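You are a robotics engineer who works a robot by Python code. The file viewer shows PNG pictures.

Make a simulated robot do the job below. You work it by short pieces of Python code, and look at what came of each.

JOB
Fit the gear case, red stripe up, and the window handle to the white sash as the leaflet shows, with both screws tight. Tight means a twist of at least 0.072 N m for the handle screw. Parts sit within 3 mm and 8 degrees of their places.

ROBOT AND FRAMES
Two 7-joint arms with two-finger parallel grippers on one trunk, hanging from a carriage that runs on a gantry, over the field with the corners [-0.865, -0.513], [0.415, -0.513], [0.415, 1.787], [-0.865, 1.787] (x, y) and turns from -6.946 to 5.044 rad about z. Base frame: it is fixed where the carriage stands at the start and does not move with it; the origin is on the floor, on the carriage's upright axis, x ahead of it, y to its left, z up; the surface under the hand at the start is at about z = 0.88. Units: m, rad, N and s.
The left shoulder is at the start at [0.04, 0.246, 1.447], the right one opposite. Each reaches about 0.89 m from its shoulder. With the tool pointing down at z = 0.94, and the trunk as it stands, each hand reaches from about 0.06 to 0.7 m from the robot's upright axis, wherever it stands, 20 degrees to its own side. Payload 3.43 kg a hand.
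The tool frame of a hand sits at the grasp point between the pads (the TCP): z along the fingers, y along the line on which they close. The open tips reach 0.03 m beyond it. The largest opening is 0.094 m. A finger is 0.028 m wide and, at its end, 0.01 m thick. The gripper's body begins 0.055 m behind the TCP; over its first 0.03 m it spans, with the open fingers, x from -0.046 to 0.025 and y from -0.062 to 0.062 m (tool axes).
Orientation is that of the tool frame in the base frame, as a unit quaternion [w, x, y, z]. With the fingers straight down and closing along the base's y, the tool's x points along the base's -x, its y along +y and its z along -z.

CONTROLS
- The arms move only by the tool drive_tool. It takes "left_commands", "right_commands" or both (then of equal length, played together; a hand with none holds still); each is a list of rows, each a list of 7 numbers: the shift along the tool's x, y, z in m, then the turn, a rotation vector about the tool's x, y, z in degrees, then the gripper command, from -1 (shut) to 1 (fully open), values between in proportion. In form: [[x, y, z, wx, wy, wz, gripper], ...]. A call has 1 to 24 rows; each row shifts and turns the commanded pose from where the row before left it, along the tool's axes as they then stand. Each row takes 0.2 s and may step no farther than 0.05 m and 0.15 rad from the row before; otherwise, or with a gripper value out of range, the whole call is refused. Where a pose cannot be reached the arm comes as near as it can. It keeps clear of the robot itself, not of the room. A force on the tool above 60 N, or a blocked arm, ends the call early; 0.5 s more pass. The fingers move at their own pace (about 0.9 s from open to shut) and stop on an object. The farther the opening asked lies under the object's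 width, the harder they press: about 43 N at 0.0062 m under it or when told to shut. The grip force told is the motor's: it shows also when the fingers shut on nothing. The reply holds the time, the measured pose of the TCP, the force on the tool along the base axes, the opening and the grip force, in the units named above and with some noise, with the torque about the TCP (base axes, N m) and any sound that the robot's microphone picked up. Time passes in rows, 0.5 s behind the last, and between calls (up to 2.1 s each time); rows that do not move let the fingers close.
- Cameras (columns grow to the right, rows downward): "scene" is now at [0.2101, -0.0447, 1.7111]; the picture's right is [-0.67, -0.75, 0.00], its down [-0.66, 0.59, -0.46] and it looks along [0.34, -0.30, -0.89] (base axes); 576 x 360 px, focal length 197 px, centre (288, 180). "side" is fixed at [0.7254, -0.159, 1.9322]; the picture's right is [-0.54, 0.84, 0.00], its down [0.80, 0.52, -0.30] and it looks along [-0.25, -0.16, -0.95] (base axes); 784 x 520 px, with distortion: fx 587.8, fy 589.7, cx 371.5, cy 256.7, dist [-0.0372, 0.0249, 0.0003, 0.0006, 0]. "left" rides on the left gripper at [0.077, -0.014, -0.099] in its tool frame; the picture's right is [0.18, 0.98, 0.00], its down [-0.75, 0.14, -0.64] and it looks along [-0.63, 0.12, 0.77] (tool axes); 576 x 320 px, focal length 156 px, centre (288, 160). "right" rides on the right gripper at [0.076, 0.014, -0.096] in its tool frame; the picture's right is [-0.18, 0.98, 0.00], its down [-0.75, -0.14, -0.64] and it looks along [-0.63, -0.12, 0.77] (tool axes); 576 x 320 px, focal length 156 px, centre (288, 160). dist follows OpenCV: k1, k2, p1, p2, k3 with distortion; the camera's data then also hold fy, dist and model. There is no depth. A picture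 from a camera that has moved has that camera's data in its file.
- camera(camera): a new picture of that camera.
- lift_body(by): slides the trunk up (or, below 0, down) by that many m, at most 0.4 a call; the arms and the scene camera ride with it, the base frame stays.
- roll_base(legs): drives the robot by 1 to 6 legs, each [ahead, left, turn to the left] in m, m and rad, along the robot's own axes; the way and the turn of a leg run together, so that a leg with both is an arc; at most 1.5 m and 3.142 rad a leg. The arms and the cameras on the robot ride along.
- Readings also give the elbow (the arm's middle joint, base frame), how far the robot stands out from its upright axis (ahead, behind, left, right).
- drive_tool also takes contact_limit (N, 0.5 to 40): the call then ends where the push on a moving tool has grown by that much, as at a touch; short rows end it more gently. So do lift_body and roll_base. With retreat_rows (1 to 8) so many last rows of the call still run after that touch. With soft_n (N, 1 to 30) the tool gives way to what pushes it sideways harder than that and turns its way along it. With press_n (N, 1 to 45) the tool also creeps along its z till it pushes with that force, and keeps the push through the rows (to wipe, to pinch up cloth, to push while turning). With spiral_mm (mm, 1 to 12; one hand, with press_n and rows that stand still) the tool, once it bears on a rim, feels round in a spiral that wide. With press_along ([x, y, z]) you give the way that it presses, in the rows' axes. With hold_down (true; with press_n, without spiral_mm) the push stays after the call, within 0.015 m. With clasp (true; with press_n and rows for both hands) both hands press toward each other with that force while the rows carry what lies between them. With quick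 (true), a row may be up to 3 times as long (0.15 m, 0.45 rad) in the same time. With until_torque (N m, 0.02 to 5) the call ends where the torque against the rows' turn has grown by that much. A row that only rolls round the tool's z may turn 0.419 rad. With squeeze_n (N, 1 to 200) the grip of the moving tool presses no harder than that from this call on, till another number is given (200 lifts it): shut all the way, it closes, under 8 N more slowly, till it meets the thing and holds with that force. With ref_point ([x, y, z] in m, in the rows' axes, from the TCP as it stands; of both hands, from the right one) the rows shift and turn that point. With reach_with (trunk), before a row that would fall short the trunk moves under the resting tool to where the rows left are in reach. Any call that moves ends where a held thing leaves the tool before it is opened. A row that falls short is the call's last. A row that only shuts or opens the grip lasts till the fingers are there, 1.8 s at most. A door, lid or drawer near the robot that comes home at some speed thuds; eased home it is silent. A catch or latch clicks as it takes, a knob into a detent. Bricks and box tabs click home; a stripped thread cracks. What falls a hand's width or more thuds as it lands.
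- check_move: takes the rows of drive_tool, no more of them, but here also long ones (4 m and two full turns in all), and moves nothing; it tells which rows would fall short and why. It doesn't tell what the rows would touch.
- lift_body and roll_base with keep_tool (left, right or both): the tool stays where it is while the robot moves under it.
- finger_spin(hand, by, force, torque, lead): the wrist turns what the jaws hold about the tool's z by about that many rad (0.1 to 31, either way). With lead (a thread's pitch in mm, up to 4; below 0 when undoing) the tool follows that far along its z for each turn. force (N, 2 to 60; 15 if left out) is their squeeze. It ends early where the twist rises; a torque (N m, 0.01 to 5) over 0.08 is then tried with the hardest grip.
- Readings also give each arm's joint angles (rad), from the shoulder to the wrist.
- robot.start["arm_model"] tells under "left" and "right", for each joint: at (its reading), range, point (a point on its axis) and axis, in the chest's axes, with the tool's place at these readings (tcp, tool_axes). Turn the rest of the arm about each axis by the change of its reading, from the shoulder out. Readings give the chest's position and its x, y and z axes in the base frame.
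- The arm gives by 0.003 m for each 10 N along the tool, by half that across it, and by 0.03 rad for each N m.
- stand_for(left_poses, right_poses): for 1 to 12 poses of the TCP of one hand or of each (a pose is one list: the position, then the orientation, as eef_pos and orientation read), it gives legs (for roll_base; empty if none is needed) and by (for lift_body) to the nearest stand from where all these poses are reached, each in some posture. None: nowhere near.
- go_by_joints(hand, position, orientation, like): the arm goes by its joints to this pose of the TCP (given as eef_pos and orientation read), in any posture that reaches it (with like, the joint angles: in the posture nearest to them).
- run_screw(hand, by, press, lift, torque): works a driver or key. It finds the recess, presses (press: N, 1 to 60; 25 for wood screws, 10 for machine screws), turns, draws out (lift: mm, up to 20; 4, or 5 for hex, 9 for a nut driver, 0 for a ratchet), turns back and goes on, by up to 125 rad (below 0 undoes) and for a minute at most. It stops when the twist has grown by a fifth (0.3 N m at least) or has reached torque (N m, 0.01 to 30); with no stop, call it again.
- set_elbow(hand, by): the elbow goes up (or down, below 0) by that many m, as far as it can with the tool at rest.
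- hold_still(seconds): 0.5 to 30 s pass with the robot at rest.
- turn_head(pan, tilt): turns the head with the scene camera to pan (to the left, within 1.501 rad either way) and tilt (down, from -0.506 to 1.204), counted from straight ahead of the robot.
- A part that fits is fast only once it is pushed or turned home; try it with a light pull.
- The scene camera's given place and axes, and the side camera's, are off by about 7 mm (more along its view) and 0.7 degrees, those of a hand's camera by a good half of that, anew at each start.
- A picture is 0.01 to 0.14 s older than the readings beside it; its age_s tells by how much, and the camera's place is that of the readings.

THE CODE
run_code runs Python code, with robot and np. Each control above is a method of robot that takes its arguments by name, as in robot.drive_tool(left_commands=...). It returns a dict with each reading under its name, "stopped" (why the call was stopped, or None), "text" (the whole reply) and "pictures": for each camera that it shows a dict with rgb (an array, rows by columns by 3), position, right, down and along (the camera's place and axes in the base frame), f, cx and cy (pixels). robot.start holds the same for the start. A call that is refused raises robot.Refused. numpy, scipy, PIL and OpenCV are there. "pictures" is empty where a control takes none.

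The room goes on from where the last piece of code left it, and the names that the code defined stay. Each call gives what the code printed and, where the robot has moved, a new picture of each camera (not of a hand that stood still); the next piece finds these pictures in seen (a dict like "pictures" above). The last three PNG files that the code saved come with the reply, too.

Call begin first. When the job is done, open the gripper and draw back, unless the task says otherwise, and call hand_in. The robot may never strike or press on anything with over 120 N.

Request:
begin()

```text
The code runs in /workdir/runs/start0.
time_s: 0.0
left_eef_pos: [0.3207, -0.0123, 1.2574]
left_orientation: [0.0, 0.0, 1.0, 0.0]
left_wrist_force: [0.5, 0.5, 0.1]
left_moment: [-0.01, 0.0, -0.01]
left_finger_gap: 0.0939
left_finger_force: 0.1
left_joint angles: [2.274, 0.096, -1.96, 2.138, -0.932, 0.433, -2.669]
left_elbow: [0.3077, 0.2512, 1.6566]
right_eef_pos: [0.3422, -0.4688, 1.1934]
right_orientation: [0.0, 0.0, 1.0, 0.0]
right_wrist_force: [-0.5, -0.2, 0.2]
right_moment: [0.05, 0.0, 0.01]
right_finger_gap: 0.0942
right_finger_force: 0.3
right_joint angles: [-0.229, 1.712, 0.175, 2.091, -1.452, 0.091, 2.124]
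right_elbow: [0.082, -0.5818, 1.4935]
trunk travel left (down, up): [-0.6, 0.181]
robot x, y, heading: [-0.0004, 0.0002, -0.003]
stands out: [0.396, 0.094, 0.33, 0.655]
chest position: [0.0001, 0.0004, 1.4477]
chest axes: [[1.0, 0.0, 0.0], [0.0, 1.0, 0.0], [0.0, 0.0, 1.0]]
head pan, tilt: [-0.728, 1.096]
at 0 s; pictures: scene, right, left, side
```

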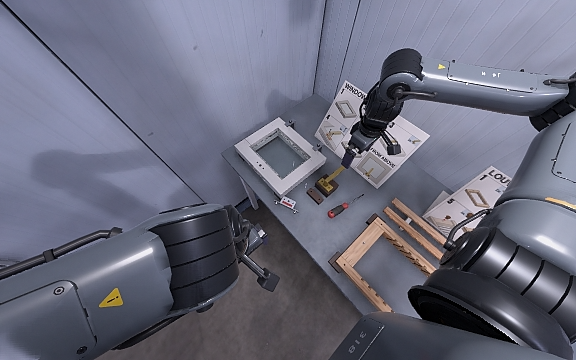

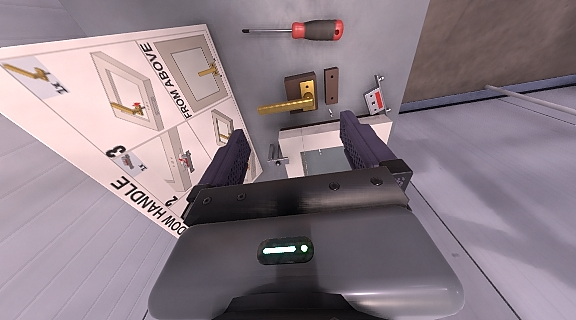

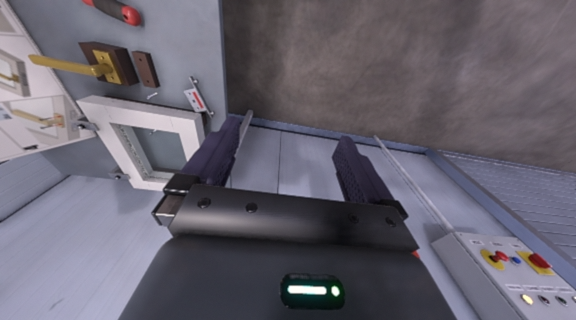

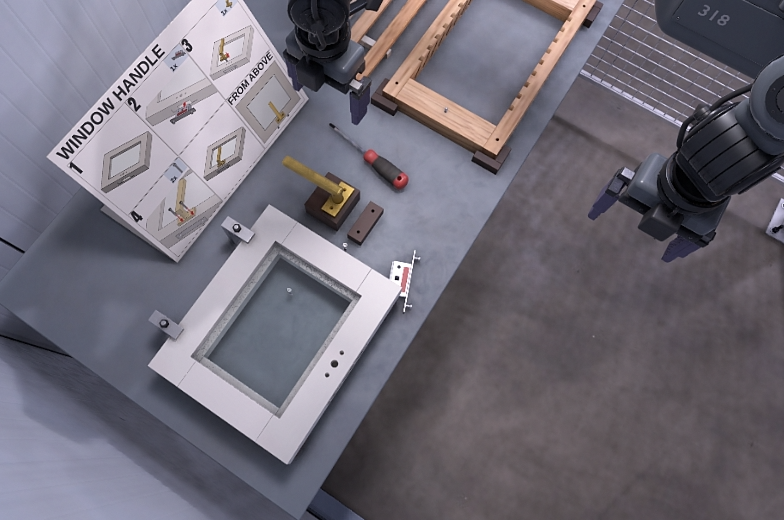

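```python
from PIL import Image
import cv2
print(robot.start.keys())
P=robot.start['pictures']
for k,v in P.items():
    print(k,{a:(b if a!='rgb' else b.shape) for a,b in v.items()})
def crop(p,box,s,name):
    im=Image.fromarray(np.asarray(p['rgb'] if isinstance(p,dict) else p).astype(np.uint8)).crop(box)
    im=im.resize((int(im.width*s),int(im.height*s)),Image.LANCZOS); im.save(name)
crop(P['side'],(30,0,330,280),4,'a.png')
crop(P['side'],(260,100,460,400),4,'b.png')
crop(P['right'],(0,0,420,260),3,'c.png')
print(robot.start['arm_model'])
```

```text
dict_keys(['stopped', 'text', 'time_s', 'left_eef_pos', 'left_orientation', 'left_wrist_force', 'left_moment', 'left_finger_gap', 'left_finger_force', 'left_joint angles', 'left_elbow', 'right_eef_pos', 'right_orientation', 'right_wrist_force', 'right_moment', 'right_finger_gap', 'right_finger_force', 'right_joint angles', 'right_elbow', 'trunk travel left (down, up)', 'robot x, y, heading', 'stands out', 'chest position', 'chest axes', 'head pan, tilt', 'pictures', 'arm_model'])
scene {'position': array([ 0.2101, -0.0447,  1.7111]), 'right': array([-0.6657, -0.7462,  0.    ]), 'down': array([-0.6638,  0.5922, -0.4569]), 'along': array([ 0.3409, -0.3041, -0.8895]), 'f': 196.6, 'cx': 288.0, 'cy': 180.0, 'age_s': 0.03, 'rgb': (360, 576, 3)}
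right {'position': array([ 0.2658, -0.4541,  1.2902]), 'right': array([0.1847, 0.9828, 0.001 ]), 'down': array([ 0.7541, -0.1424,  0.6411]), 'along': array([ 0.6302, -0.1177, -0.7674]), 'f': 156.3, 'cx': 288.0, 'cy': 160.0, 'age_s': 0.034, 'rgb': (320, 576, 3)}
left {'position': array([ 0.2432, -0.0278,  1.3551]), 'right': array([-1.859e-01,  9.825e-01, -6.000e-04]), 'down': array([0.7532, 0.1428, 0.642 ]), 'along': array([ 0.631 ,  0.1189, -0.7666]), 'f': 156.3, 'cx': 288.0, 'cy': 160.0, 'age_s': 0.037, 'rgb': (320, 576, 3)}
side {'position': array([ 0.7254, -0.159 ,  1.9322]), 'right': array([-0.5419,  0.8405,  0.    ]), 'down': array([ 0.8018,  0.5169, -0.2999]), 'along': array([-0.252 , -0.1625, -0.954 ]), 'f': 587.8, 'cx': 371.5, 'cy': 256.7, 'fy': 589.7, 'dist': array([-0.0372,  0.0249,  0.0003,  0.0006,  0.    ]), 'model': 'radial', 'age_s': 0.032, 'rgb': (520, 784, 3)}
{'left': {'at': [2.27416, 0.09669, -1.95948, 2.13873, -0.93253, 0.43214, -2.66808], 'range': [[-1.15192, 2.96706], [-0.40143, 2.56563], [-2.56563, 2.56563], [0.03491, 2.51327], [-1.46608, 1.46608], [-2.00713, 2.00713], [-3.00197, 3.00197]], 'point': [[0.04, 0.1732, 0.0], [0.04, 0.2462, 0.0], [0.1172, 0.256, 0.0655], [0.307, 0.2501, 0.2109], [0.2915, 0.0027, 0.0708], [0.3206, -0.0122, -0.0002], [0.3206, -0.0122, -0.0552]], 'axis': [[0.0, -1.0, 0.0], [-0.6468, 0.0, 0.7626], [-0.7591, -0.0965, -0.6438], [0.5707, 0.3773, -0.7294], [-0.8084, 0.414, -0.4184], [0.4557, 0.8901, 0.0002], [0.0003, -0.0003, 1.0]], 'slides': [False, False, False, False, False, False, False], 'tcp': [0.3205, -0.0122, -0.1902], 'tool_axes': [[-1.0, -0.0004, 0.0003], [-0.0004, 1.0, 0.0003], [-0.0003, 0.0003, -1.0]]}, 'right': {'at': [-0.22934, 1.71304, 0.17383, 2.09021, -1.45229, 0.09128, 2.12459], 'range': [[-1.15192, 2.96706],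 [-0.40143, 2.56563], [-2.56563, 2.56563], [0.03491, 2.51327], [-1.46608, 1.46608], [-2.00713, 2.00713], [-3.00197, 3.00197]], 'point': [[0.04, -0.1732, 0.0], [0.04, -0.2462, 0.0], [0.0433, -0.3468, 0.014], [0.0821, -0.5808, 0.045], [0.3392, -0.4622, 0.0144], [0.3429, -0.4683, -0.0634], [0.3429, -0.4683, -0.1184]], 'axis': [[0.0, -1.0, 0.0], [-0.9738, 0.0, 0.2273], [0.0322, -0.9899, 0.138], [0.0531, 0.1395, 0.9888], [0.5233, -0.8472, 0.0915], [0.8508, 0.5255, -0.0003], [-0.0001, -0.0004, -1.0]], 'slides': [False, False, False, False, False, False, False], 'tcp': [0.3429, -0.4684, -0.2534], 'tool_axes': [[-1.0, 0.0004, 0.0001], [0.0004, 1.0, -0.0004], [-0.0001, -0.0004, -1.0]]}}
at 0 s; pictures: a.png, b.png, c.png
```

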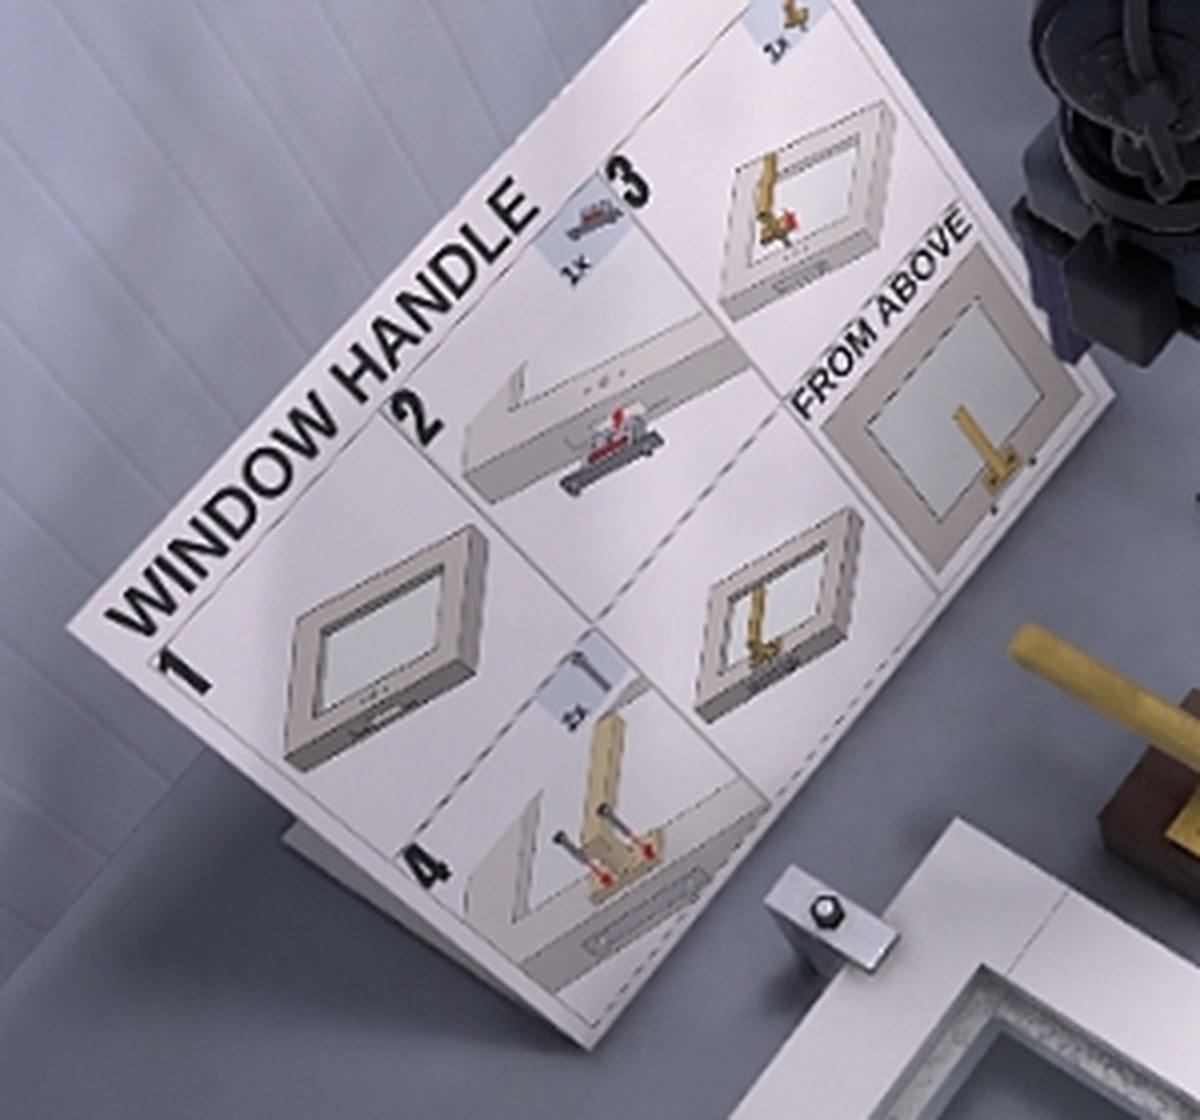

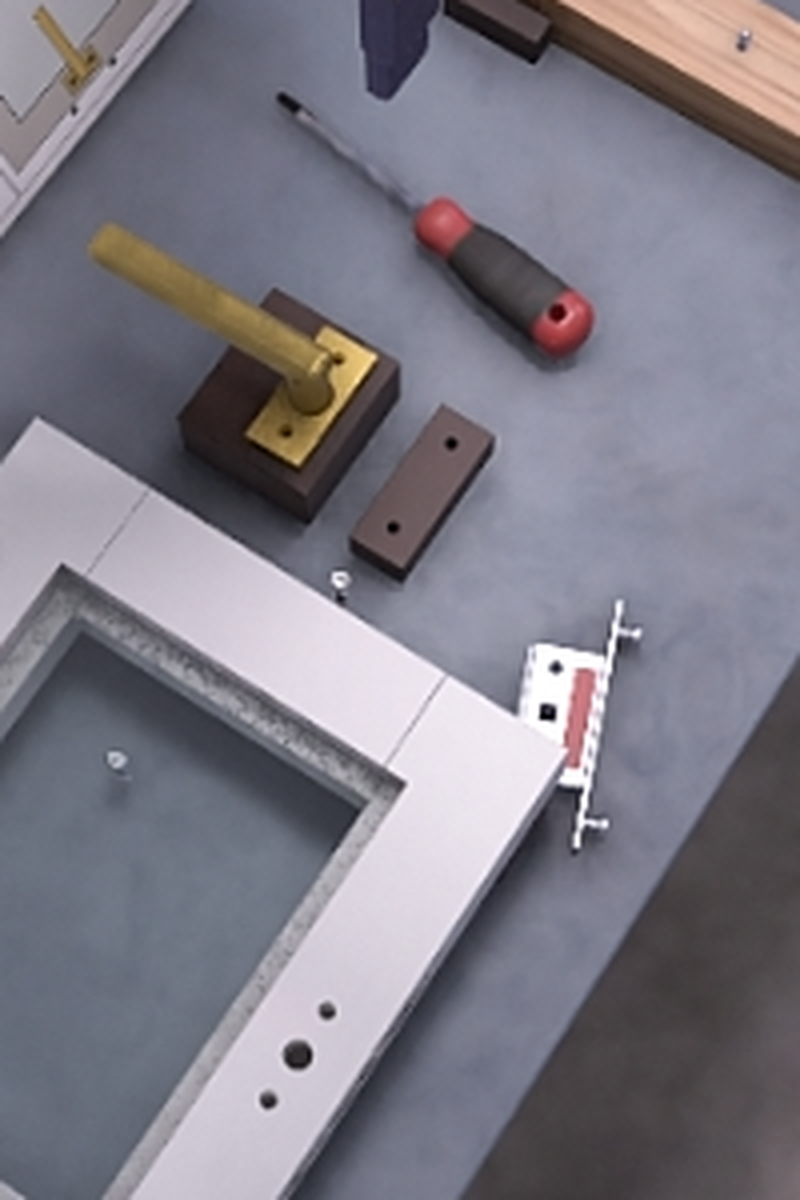

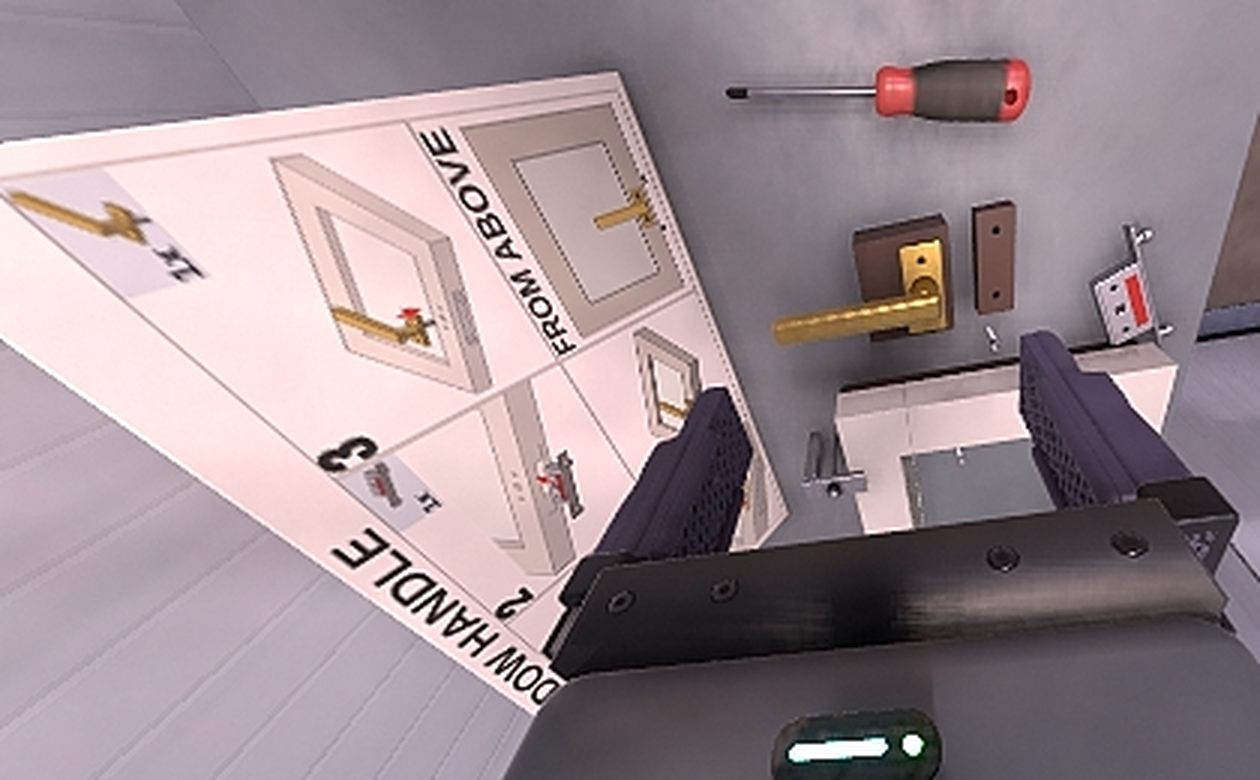

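```python
from scipy.spatial.transform import Rotation as R
np.set_printoptions(precision=4,suppress=True,linewidth=160)
def ray(p,u,v):
    if 'dist' in p:
        K=np.array([[p['f'],0,p['cx']],[0,p.get('fy',p['f']),p['cy']],[0,0,1.]])
        x,y=cv2.undistortPoints(np.array([[[u,v]]],float),K,np.array(p['dist']))[0,0]
    else:
        x=(u-p['cx'])/p['f']; y=(v-p['cy'])/p['f']
    d=np.array(p['along'])+x*np.array(p['right'])+y*np.array(p['down'])
    return np.array(p['position']),d/np.linalg.norm(d)
def onz(p,u,v,z):
    o,d=ray(p,u,v); return o+d*(z-o[2])/d[2]
def proj(p,X):
    d=np.array(X)-np.array(p['position'])
    x=d@np.array(p['right'])/(d@np.array(p['along'])); y=d@np.array(p['down'])/(d@np.array(p['along']))
    if 'dist' in p:
        k1,k2,p1,p2,k3=p['dist']; r2=x*x+y*y; f=1+k1*r2+k2*r2*r2
        x,y=x*f+2*p1*x*y+p2*(r2+2*x*x), y*f+p1*(r2+2*y*y)+2*p2*x*y
    return np.array([p['cx']+p['f']*x,p['cy']+p.get('fy',p['f'])*y])
def tri(obs):
    A=np.zeros((3,3));b=np.zeros(3)
    rs=[ray(*o) for o in obs]
    for o,d in rs:
        M=np.eye(3)-np.outer(d,d);A+=M;b+=M@o
    X=np.linalg.solve(A,b)
    return X,[round(float(np.linalg.norm(np.cross(X-o,d))),4) for o,d in rs]
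S=P['side'];Rr=P['right'];L=P['left']
print('driver tip',tri([(S,331,124),(Rr,243,31)]))
print('driver hole',tri([(S,399,178),(Rr,337,33)]))
print('holder h1',tri([(S,372.7,210.7),(Rr,332,76.7)]))
print('holder h2',tri([(S,358,231.7),(Rr,332,98)]))
print('handle end',tri([(S,285,160),(Rr,259,110)]))
print('screw1',tri([(S,345,245),(Rr,330.5,114)]))
print('screw2',tri([(S,289,290),(Rr,320,152)]))
print('sash corner',tri([(S,269,204.5),(Rr,279,131)]))
print('sash corner2',tri([(S,401.5,288),(Rr,392,122)]))
print('case sq',tri([(S,397,278),(Rr,371,101)]))
for n,(u,v) in dict(c1=(269,204.5),c2=(401.5,288),c3=(287,464),c4=(148,366),h=(334,363.5),h1=(341.5,352.5),h2=(327,375)).items():
    print(n,onz(S,u,v,0.94))
for u,v in [(300,519),(600,10),(0,300),(50,160),(178,260),(308,98)]:
    print(u,v,onz(S,u,v,0.88))
crop(P['scene'],(210,70,450,250),5,'a.png')
crop(P['left'],(0,0,260,200),5,'b.png')
```

```text
driver tip (array([ 0.2543, -0.551 ,  0.8811]), [0.0079, 0.0079])
driver hole (array([ 0.292 , -0.3691,  0.9128]), [0.0062, 0.0062])
holder h1 (array([ 0.3697, -0.3768,  0.8965]), [0.0075, 0.0075])
holder h2 (array([ 0.4191, -0.3771,  0.8931]), [0.0081, 0.0081])
handle end (array([ 0.3938, -0.5533,  0.9473]), [0.0094, 0.0094])
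screw1 (array([ 0.4568, -0.3821,  0.8999]), [0.0072, 0.0072])
screw2 (array([ 0.5824, -0.4181,  0.8943]), [0.01, 0.01])
sash corner (array([ 0.473, -0.531,  0.919]), [0.0155, 0.0155])
sash corner2 (array([ 0.4807, -0.2477,  0.9482]), [0.0063, 0.0063])
case sq (array([ 0.4515, -0.2715,  0.8766]), [0.0064, 0.0064])
c1 [ 0.481 -0.539  0.94 ]
c2 [ 0.4829 -0.2533  0.94  ]
c3 [ 0.8279 -0.2539  0.94  ]
c4 [ 0.8285 -0.54    0.94  ]
h [ 0.6546 -0.2795  0.94  ]
h1 [ 0.6325 -0.2791  0.94  ]
h2 [ 0.6767 -0.2787  0.94  ]
300 519 [ 0.8931 -0.192   0.88  ]
600 10 [-0.2962 -0.2241  0.88  ]
0 300 [ 0.8916 -0.8725  0.88  ]
50 160 [ 0.6261 -0.9885  0.88  ]
178 260 [ 0.6501 -0.6407  0.88  ]
308 98 [ 0.2316 -0.6329  0.88  ]
at 0 s; pictures: a.png, b.png
```

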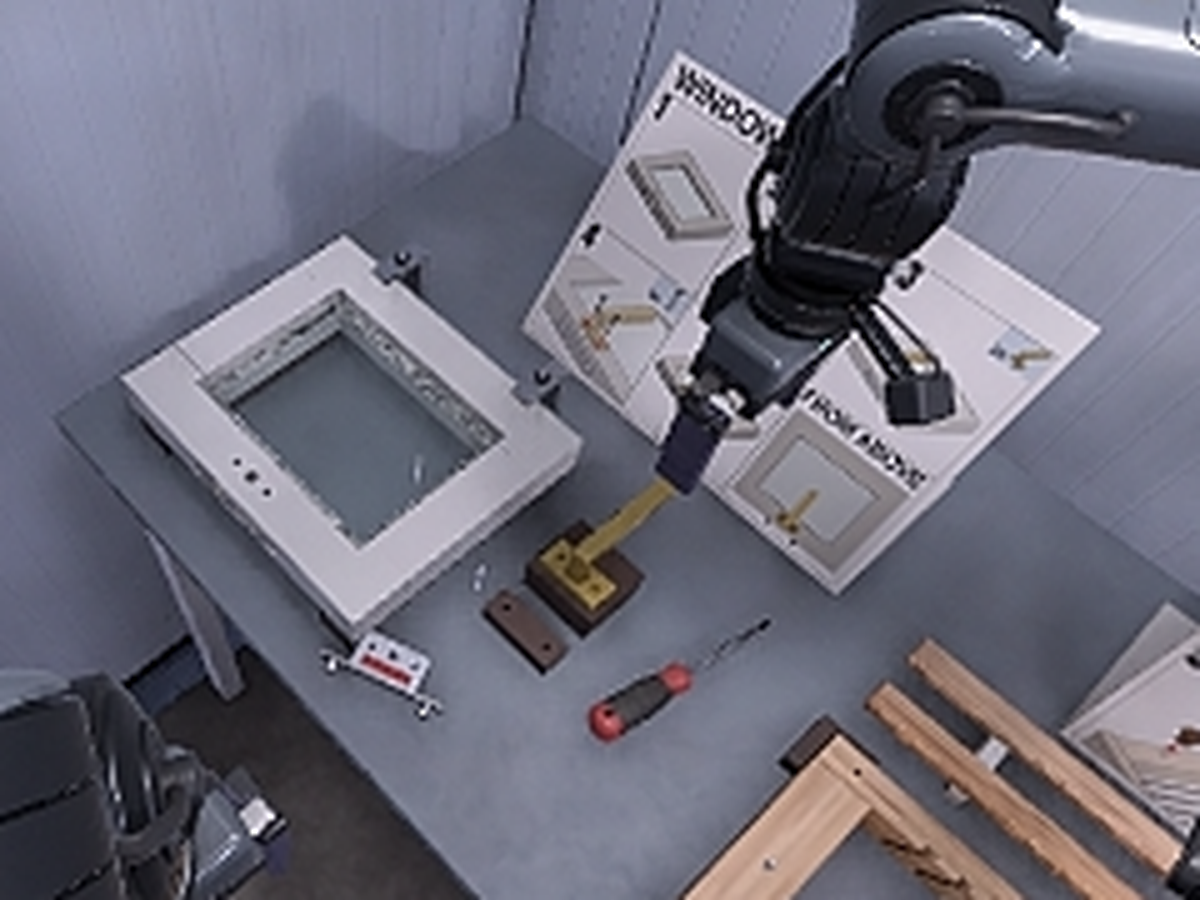

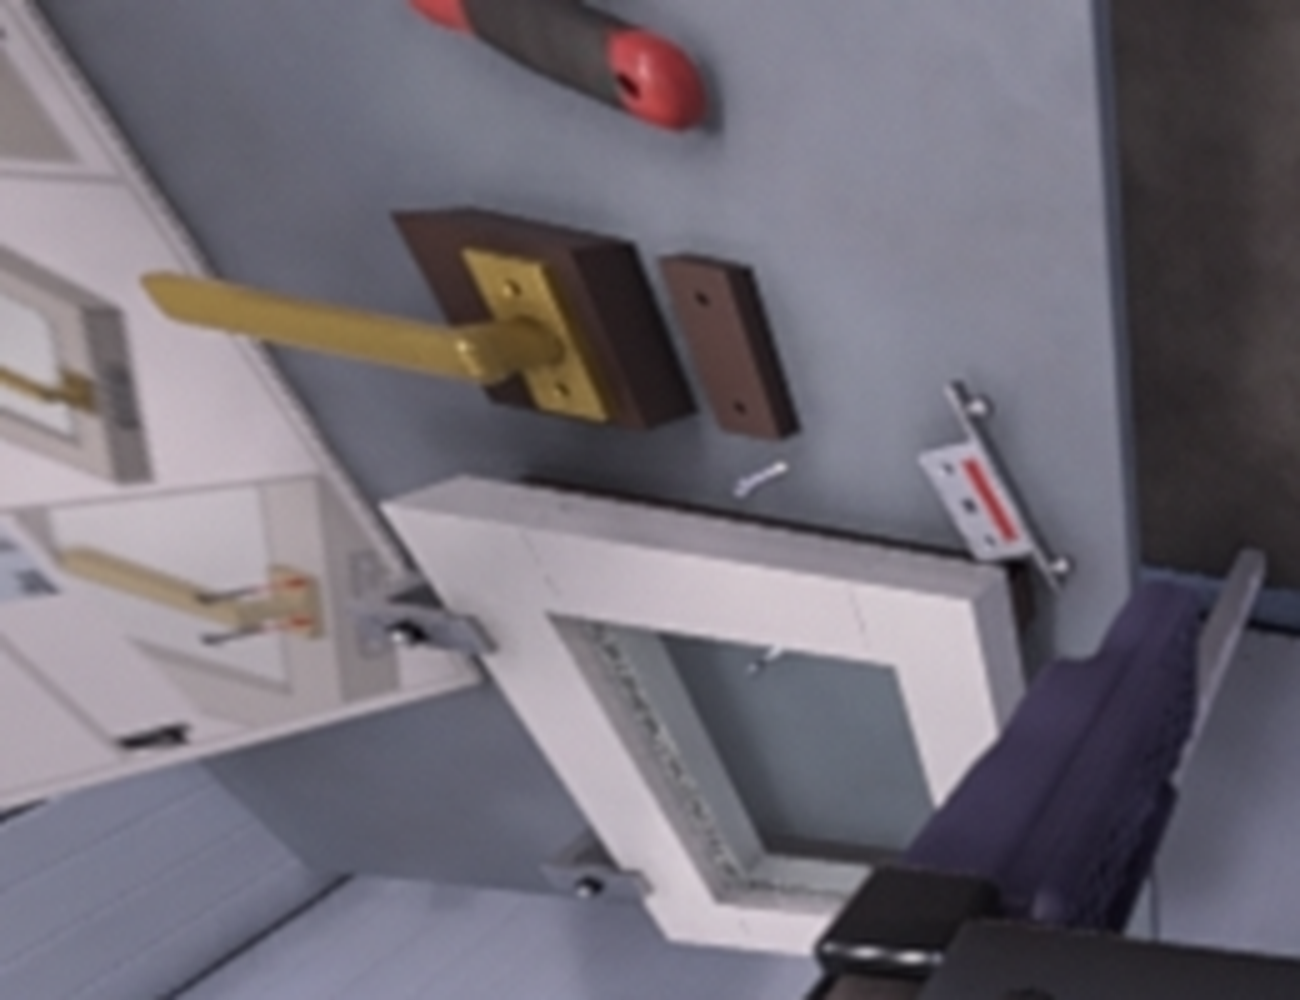

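```python
import time, pickle
ST={'r':robot.start}
GR={'left':1.0,'right':1.0}
def q2R(q): return R.from_quat([q[1],q[2],q[3],q[0]]).as_matrix()
def R2q(M):
    q=R.from_matrix(M).as_quat(); return [float(q[3]),float(q[0]),float(q[1]),float(q[2])]
def upd(r): ST['r']=r; return r
def pose(h,r=None):
    r=r or ST['r']; return np.array(r[h+'_eef_pos'],float), q2R(r[h+'_orientation'])
def show(h,r=None):
    r=r or ST['r']; p,M=pose(h,r)
    print(h,'t',r['time_s'],'p',p,'z',M[:,2],'y',M[:,1],'F',r[h+'_wrist_force'],'M',r[h+'_moment'],'gap',r[h+'_finger_gap'],r[h+'_finger_force'],'stop',r['stopped'])
def mkrows(p0,R0,p1,R1,g,step=0.03,astep=0.12,n=None):
    rv=R.from_matrix(R0.T@R1).as_rotvec()
    if n is None: n=int(max(1,np.ceil(np.linalg.norm(p1-p0)/step),np.ceil(np.linalg.norm(rv)/astep)))
    rows=[];Rk=R0.copy()
    for k in range(n):
        d=Rk.T@((p1-p0)/n)
        rows.append([*map(float,d),*map(float,np.degrees(rv/n)),float(g)])
        Rk=Rk@R.from_rotvec(rv/n).as_matrix()
    return rows
def drive(h,rows,**kw):
    r=None
    for i in range(0,len(rows),24):
        r=upd(robot.drive_tool(**{h+'_commands':rows[i:i+24]},**kw))
        GR[h]=rows[min(i+23,len(rows)-1)][6]
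        if r['stopped']: print('STOPPED',r['stopped']);break
    return r
def move(h,p=None,M=None,g=None,step=0.03,astep=0.12,v=True,**kw):
    p0,R0=pose(h)
    p1=p0 if p is None else np.array(p,float); R1=R0 if M is None else M
    g=GR[h] if g is None else g
    r=drive(h,mkrows(p0,R0,p1,R1,g,step,astep),**kw)
    if v: show(h)
    return r
def check(h,p,M=None):
    p0,R0=pose(h); R1=R0 if M is None else M
    rows=mkrows(p0,R0,np.array(p,float),R1,GR[h],n=8)
    r=robot.check_move(**{h+'_commands':rows}); print(r['text']); return r
def Rz(a): return R.from_euler('z',a,degrees=True).as_matrix()
def Rx(a): return R.from_euler('x',a,degrees=True).as_matrix()
def Ry(a): return R.from_euler('y',a,degrees=True).as_matrix()
DOWN=np.array([[-1.,0,0],[0,1,0],[0,0,-1]])
def cam(c):
    r=robot.camera(camera=c); return r['pictures'][c]
def g2c(gap): return float(np.clip(gap/0.094*2-1,-1,1))
r=move('right',[0.42,-0.37,1.10],DOWN)
r=move('right',[0.45,-0.37,1.03],DOWN)
print(r['text'])
V={}
V['a']=cam('right'); crop(V['a'],(150,0,450,200),4,'a.png')
```

```text
right t 1.7 p [ 0.4217 -0.3712  1.0995] z [-0.002 -0.002 -1.   ] y [ 0.002  1.    -0.002] F [-0.2, -0.4, -0.6] M [0.01, 0.03, -0.02] gap 0.0942 0.1 stop None
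right t 2.8 p [ 0.4498 -0.3694  1.0294] z [-0.002  0.    -1.   ] y [0. 1. 0.] F [0.5, -0.7, 0.5] M [0.01, 0.01, 0.0] gap 0.0942 0.0 stop None
time_s: 2.8
left_eef_pos: [0.3207, -0.0125, 1.2572]
left_orientation: [0.0, 0.0, 1.0, 0.0]
left_wrist_force: [0.0, 1.0, -0.7]
left_moment: [0.05, -0.01, 0.01]
left_finger_gap: 0.0939
left_finger_force: 0.1
left_joint angles: [2.271, 0.094, -1.962, 2.138, -0.932, 0.428, -2.669]
left_elbow: [0.3065, 0.2489, 1.6566]
right_eef_pos: [0.4498, -0.3694, 1.0294]
right_orientation: [-0.001, 0.0, 1.0, 0.0]
right_wrist_force: [0.5, -0.7, 0.5]
right_moment: [0.01, 0.01, 0.0]
right_finger_gap: 0.0942
right_finger_force: 0.0
right_joint angles: [-1.173, 2.457, 0.347, 1.766, -0.583, 0.143, 2.531]
right_elbow: [0.2997, -0.4529, 1.5264]
right joints allow a turn about the tool's z of: [0.349, -5.585]
trunk travel left (down, up): [-0.6, 0.181]
robot x, y, heading: [-0.0004, 0.0002, -0.003]
stands out: [0.504, 0.094, 0.329, 0.534]
chest position: [0.0009, -0.0002, 1.4495]
chest axes: [[1.0, -0.0001, 0.0], [0.0001, 1.0, -0.0002], [0.0, 0.0002, 1.0]]
head pan, tilt: [-0.728, 1.096]
at 3 s; pictures: scene, right, side, a.png
```

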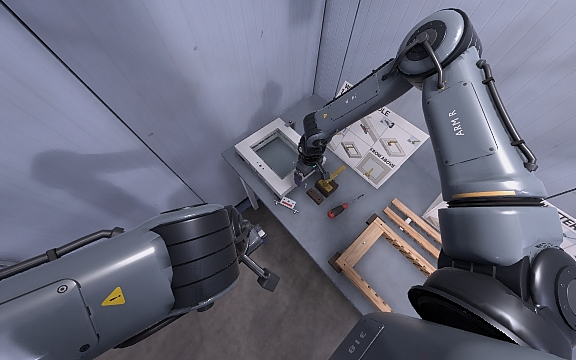

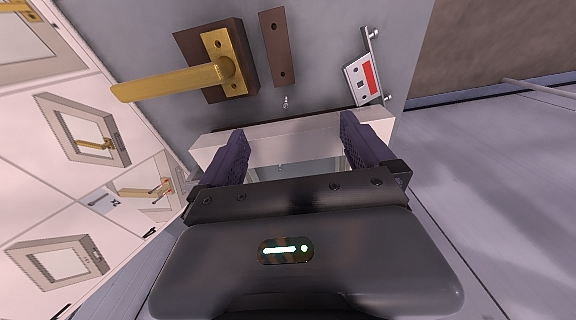

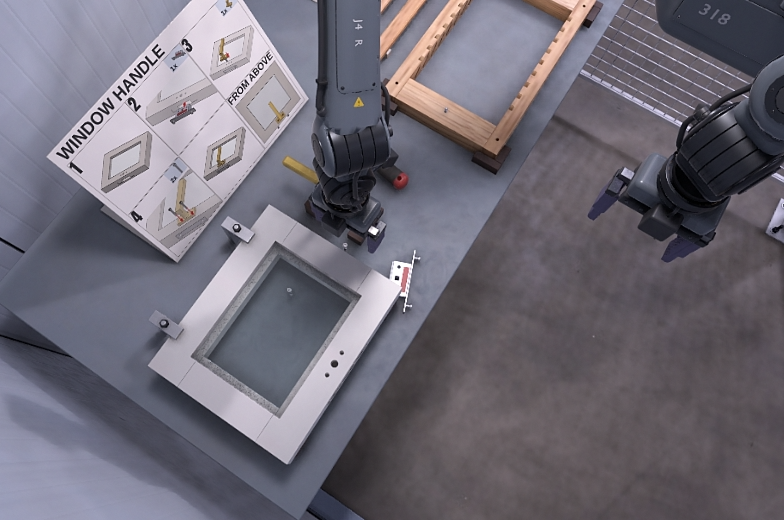

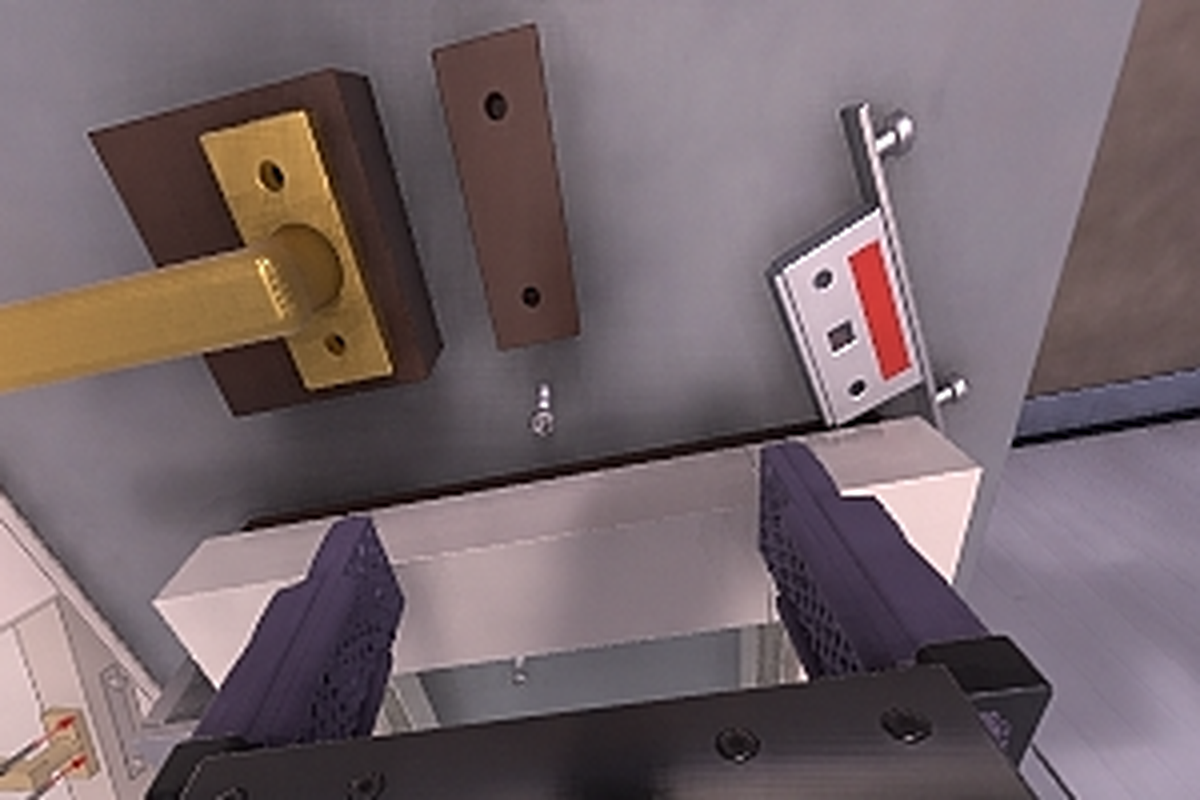

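```python
crop(V['a'],(265,80,305,120),20,'a.png')
r=move('right',[0.53,-0.39,1.01],DOWN)
V['b']=cam('right')
r=move('right',[0.61,-0.40,1.01],DOWN)
V['c']=cam('right')
crop(V['b'],(150,0,450,200),4,'b.png')
crop(V['c'],(150,0,450,200),4,'c.png')
print(r['text'])
```

```text
right t 3.5 p [ 0.4701 -0.3748  1.0267] z [ 0.  0. -1.] y [0.002 1.    0.   ] F [-0.3, -0.1, 0.2] M [-0.01, 0.0, -0.01] gap 0.0942 0.1 stop None
right t 4.0 p [ 0.4722 -0.3738  1.0286] z [ 0.006  0.008 -1.   ] y [0.002 1.    0.008] F [-0.2, 0.0, 0.5] M [-0.02, -0.01, -0.01] gap 0.0942 0.1 stop None
time_s: 4.0
left_eef_pos: [0.3208, -0.0122, 1.2574]
left_orientation: [0.0, 0.0, 1.0, 0.0]
left_wrist_force: [0.0, -0.3, 0.2]
left_moment: [-0.04, 0.0, 0.02]
left_finger_gap: 0.0939
left_finger_force: 0.1
left_joint angles: [2.278, 0.098, -1.957, 2.138, -0.934, 0.436, -2.669]
left_elbow: [0.306, 0.2515, 1.6543]
right_eef_pos: [0.4722, -0.3738, 1.0286]
right_orientation: [0.003, 0.001, 1.0, 0.004]
right_wrist_force: [-0.2, 0.0, 0.5]
right_moment: [-0.02, -0.01, -0.01]
right_finger_gap: 0.0942
right_finger_force: 0.1
right_joint angles: [-1.157, 2.552, 0.25, 1.703, -0.463, 0.222, 2.576]
right_elbow: [0.313, -0.4291, 1.5338]
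right hand out of reach, approached as far as the arm can: row 1 (row 1: joint 1, 2 at its end (1 is at the shoulder); short by 0.027 m and 0.0 rad)
right joints allow a turn about the tool's z of: [0.349, -5.585]
trunk travel left (down, up): [-0.6, 0.181]
robot x, y, heading: [-0.0004, 0.0002, -0.003]
stands out: [0.524, 0.094, 0.33, 0.506]
chest position: [0.0005, 0.0003, 1.4449]
chest axes: [[1.0, 0.0, 0.0], [0.0, 1.0, 0.0], [0.0, 0.0, 1.0]]
head pan, tilt: [-0.728, 1.096]
at 4 s; pictures: scene, right, side, a.png, b.png, c.png
```

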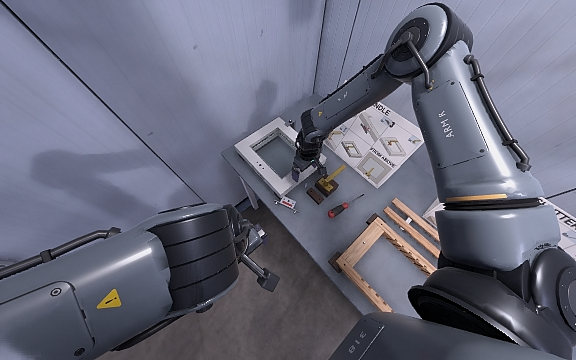

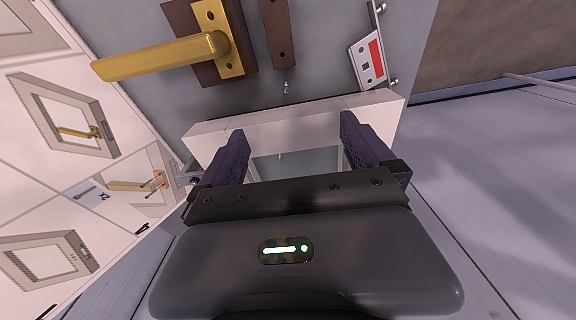

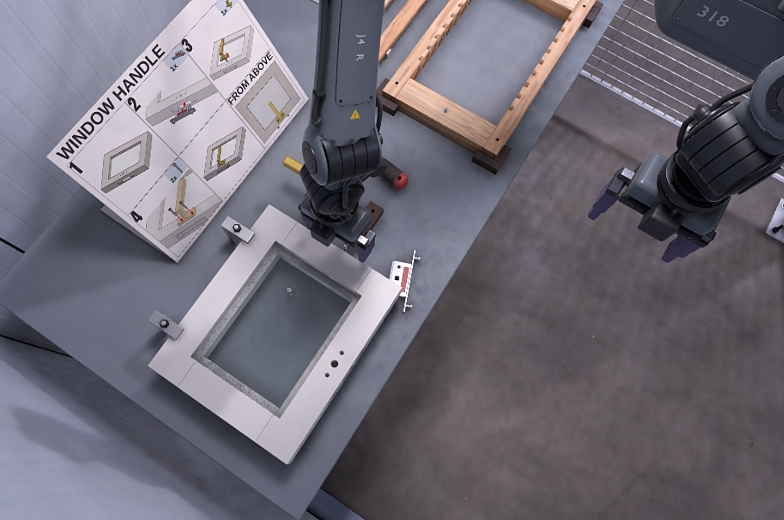

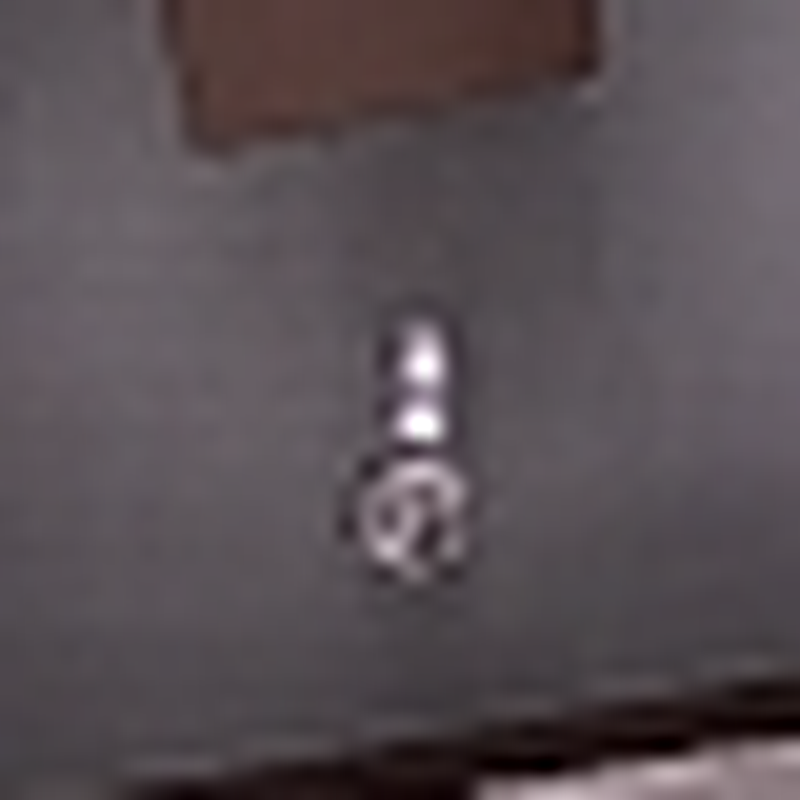

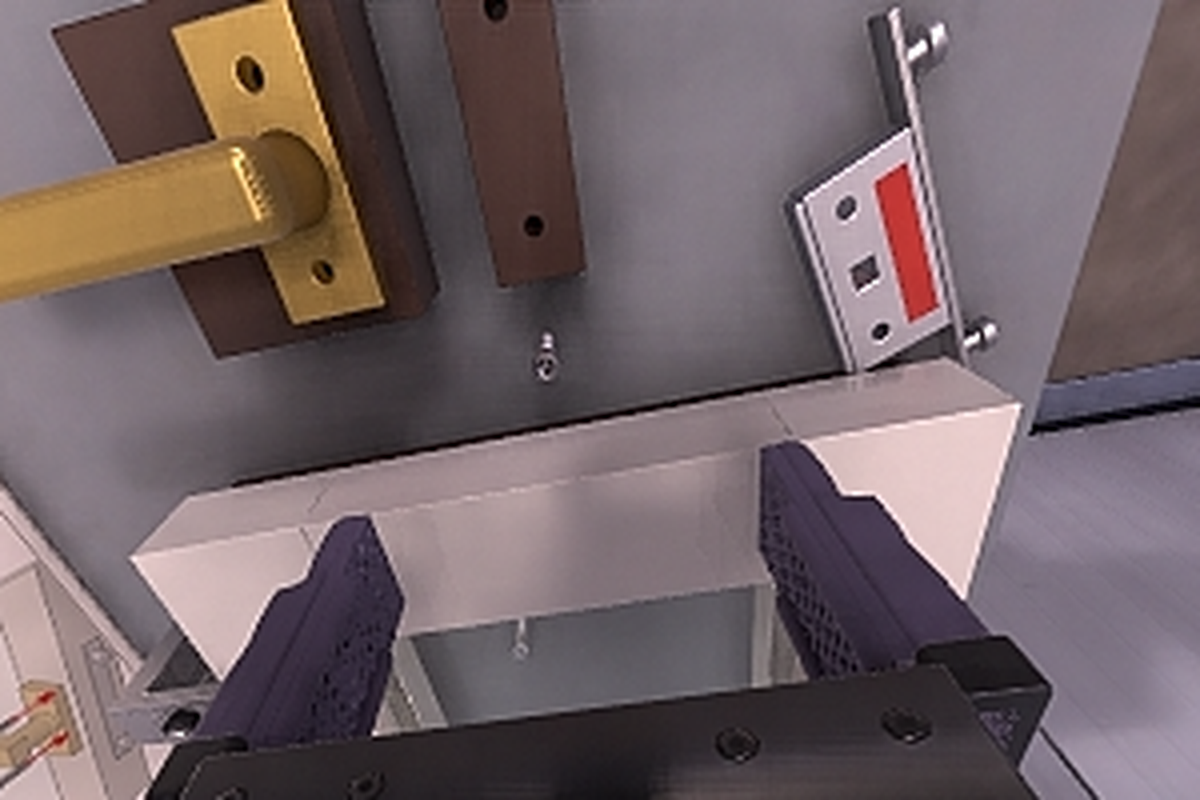

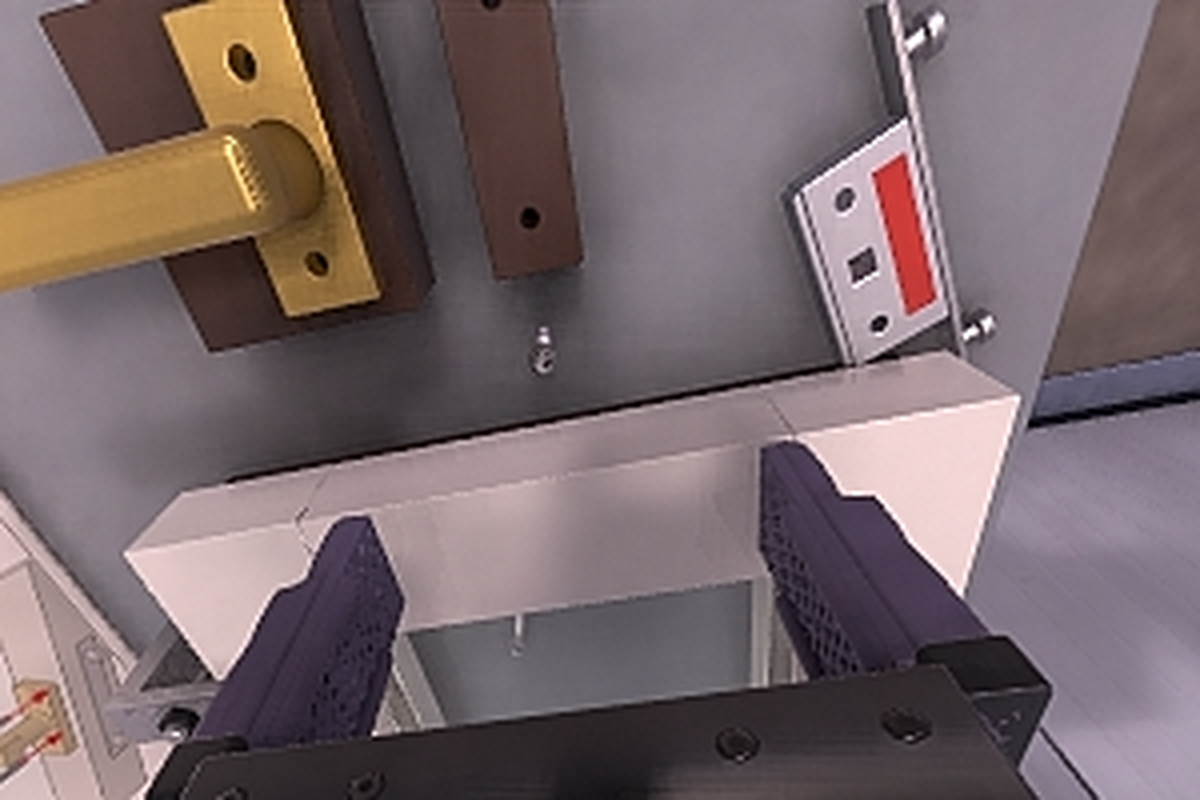

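```python
print('s1',tri([(Rr,330.8,114.8),(V['a'],285.6,105.8),(V['b'],286.4,92),(V['c'],285.6,90.5)]))
print('s2',tri([(Rr,320,153),(V['a'],279.8,169.3),(V['b'],280,162.5)]))
print('h2',tri([(Rr,332,98),(V['a'],282.8,74.3),(V['b'],283.4,56.5),(V['c'],282.4,54.5)]))
print('sq',tri([(Rr,371.5,101.5),(V['a'],360.3,83.5),(V['b'],366,68.3),(V['c'],365.3,66.3)]))
print('corner',tri([(Rr,392.3,122),(V['a'],395.3,117),(V['b'],405.3,101.3),(V['c'],404.6,99.3)]))
print('corner',tri([(Rr,279,131),(V['a'],188.3,150.3),(V['b'],183,139.3),(V['c'],181,138)]))
AM=robot.start['arm_model']
def fk(h,q,full=False):
    m=AM[h]; T=np.eye(4); pts=[]
    for i in range(7):
        a=np.array(m['axis'][i]);a/=np.linalg.norm(a);p=np.array(m['point'][i])
        pts.append(T[:3,:3]@p+T[:3,3])
        Ri=R.from_rotvec(a*(q[i]-m['at'][i])).as_matrix()
        Ti=np.eye(4);Ti[:3,:3]=Ri;Ti[:3,3]=p-Ri@p
        T=T@Ti
    p=T[:3,:3]@np.array(m['tcp'])+T[:3,3]; M=T[:3,:3]@np.array(m['tool_axes']).T
    return (p,M,np.array(pts)) if full else (p,M)
r=ST['r'];p,M=fk('right',r['right_joint angles']);print(p+r['chest position'],r['right_eef_pos'])
from scipy.optimize import least_squares
def ik(h,p,M,chest=None,heading=None,q0=None,n=12,seed=0):
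    r=ST['r']
    c=np.array(r['chest position'] if chest is None else chest,float)
    C=np.array(r['chest axes']).T if heading is None else Rz(heading)
    pl=C.T@(np.array(p)-c);Ml=C.T@M
    rg=np.array(AM[h]['range']);mid=rg.mean(1);half=(rg[:,1]-rg[:,0])/2
    rng=np.random.default_rng(seed);out=[]
    for k in range(n):
        qs=np.clip(np.array(q0),rg[:,0]+1e-3,rg[:,1]-1e-3) if (q0 is not None and k==0) else mid+half*rng.uniform(-.8,.8,7)
        def f(q):
            pp,MM=fk(h,q)
            return np.r_[(pp-pl)*100,R.from_matrix(MM@Ml.T).as_rotvec()*30,0.3*((q-mid)/half)**3]
        s=least_squares(f,qs,bounds=(rg[:,0],rg[:,1]),max_nfev=60)
        if np.linalg.norm(s.fun[:6])<0.15:
            marg=np.min(half-np.abs(s.x-mid))
            if not any(np.abs(s.x-o[1]).max()<0.15 for o in out):
                out.append((marg,s.x,C@fk(h,s.x,True)[2][3]+c))
    out.sort(key=lambda o:-o[0]);return out
for o in ik('right',[0.61,-0.40,1.01],DOWN): print(o)
print()
for o in ik('right',[0.47,-0.374,1.03],DOWN): print(o)
```

```text
s1 (array([ 0.4588, -0.374 ,  0.8933]), [0.0002, 0.0013, 0.0005, 0.0011])
s2 (array([ 0.5779, -0.4099,  0.8999]), [0.0009, 0.0005, 0.001])
h2 (array([ 0.4175, -0.3697,  0.8874]), [0.0008, 0.0014, 0.0004, 0.001])
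sq (array([ 0.4588, -0.2534,  0.855 ]), [0.0015, 0.0008, 0.0011, 0.0013])
corner (array([ 0.4796, -0.2394,  0.9431]), [0.0008, 0.0014, 0.0004, 0.0007])
corner (array([ 0.4698, -0.5134,  0.9474]), [0.0163, 0.005, 0.0055, 0.0061])
[ 0.4725 -0.3734  1.027 ] [0.4722, -0.3738, 1.0286]
(np.float64(0.366505404674879), array([ 0.6989,  0.2132,  0.3226,  0.8951, -0.8087, -1.6406,  0.4261]), array([ 0.2749, -0.3273,  1.2121]))
(np.float64(0.3597237119960388), array([ 0.7039,  0.1381,  0.0798,  0.9128,  0.7627, -1.6474, -0.9115]), array([ 0.2812, -0.295 ,  1.2095]))
(np.float64(0.3018012781815467), array([ 1.3876,  0.5317, -1.9088,  0.6991, -1.1643,  0.2168,  1.8103]), array([ 0.3405, -0.3922,  1.3789]))
(np.float64(0.24310330942592606), array([ 1.3745, -0.0131,  1.8817,  0.65  ,  1.223 ,  0.1231, -2.26  ]), array([ 0.3713, -0.2711,  1.3694]))

(np.float64(0.2950319599208715), array([ 1.4494,  0.9899, -1.8721,  1.6156, -1.171 , -0.084 ,  2.1897]), array([ 0.2487, -0.5127,  1.4103]))
(np.float64(0.0630775089699569), array([ 0.1846,  0.1346,  0.1694,  1.7257,  0.275 , -1.9441, -0.449 ]), array([ 0.1323, -0.2966,  1.1212]))
(np.float64(0.0612577286938234), array([ 1.6491, -0.3402,  2.1765,  1.6494,  0.9879,  0.0307, -2.866 ]), array([ 0.3688, -0.157 ,  1.4528]))
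(np.float64(4.440892098500626e-16), array([-1.1519,  2.5354,  0.2691,  1.7121, -0.4977,  0.2172,  2.5639]), array([ 0.3114, -0.4321,  1.5326]))
at 4 s; pictures: none, as the robot has not moved
```

```python
Sc=P['scene']
print('floor-wall',onz(Sc,240,205,0),onz(S,320,495,0),onz(L,240,118,0),onz(L,420,150,0))
print('table corner',tri([(Sc,221,153),(S,301,520)]))
print('table corner',tri([(Sc,315,94),(S,-3,300)]))
print('leaflet top',tri([(Sc,346,80.5),(S,47,157)]),'bottom',tri([(Sc,314.6,135.5),(S,178,262)]))
print('leaflet top2',tri([(Sc,430,135.5),(Rr,-10,48)]))
r=move('right',[0.42,-0.37,1.13],DOWN)
print(r['right_joint angles'])
for o in ik('right',[0.45,-0.35,1.15],DOWN): print(o)
```

```text
floor-wall [ 0.9667 -0.1289  0.    ] [ 0.9437 -0.2068  0.    ] [ 0.9442 -0.347   0.    ] [0.9572 1.5475 0.    ]
table corner (array([ 0.9   , -0.1865,  0.8444]), [0.0044, 0.0044])
table corner (array([ 0.9056, -0.9096,  0.8228]), [0.0059, 0.0059])
leaflet top (array([ 0.6494, -0.8072,  1.1097]), [0.0067, 0.0067]) bottom (array([ 0.653 , -0.6489,  0.8413]), [0.0068, 0.0068])
leaflet top2 (array([ 0.2118, -0.9015,  1.0101]), [0.0117, 0.0117])
right t 5.2 p [ 0.4172 -0.3697  1.1287] z [ 0.    -0.004 -1.   ] y [-0.006  1.    -0.004] F [0.0, -0.5, -0.4] M [0.04, 0.01, 0.0] gap 0.0942 0.1 stop None
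[-0.836, 2.314, 0.326, 2.018, -0.803, 0.169, 2.517]
(np.float64(0.2377767548807772), array([-0.9141,  2.3136,  0.5204,  1.9323, -0.9342,  0.2242,  2.5172]), array([ 0.2477, -0.4848,  1.5733]))
(np.float64(0.19207278718479315), array([ 1.9019,  1.0201, -2.1133,  1.8881, -1.274 ,  0.0834,  2.4047]), array([ 0.2351, -0.5205,  1.4978]))
at 5 s; pictures: scene, right, side
```

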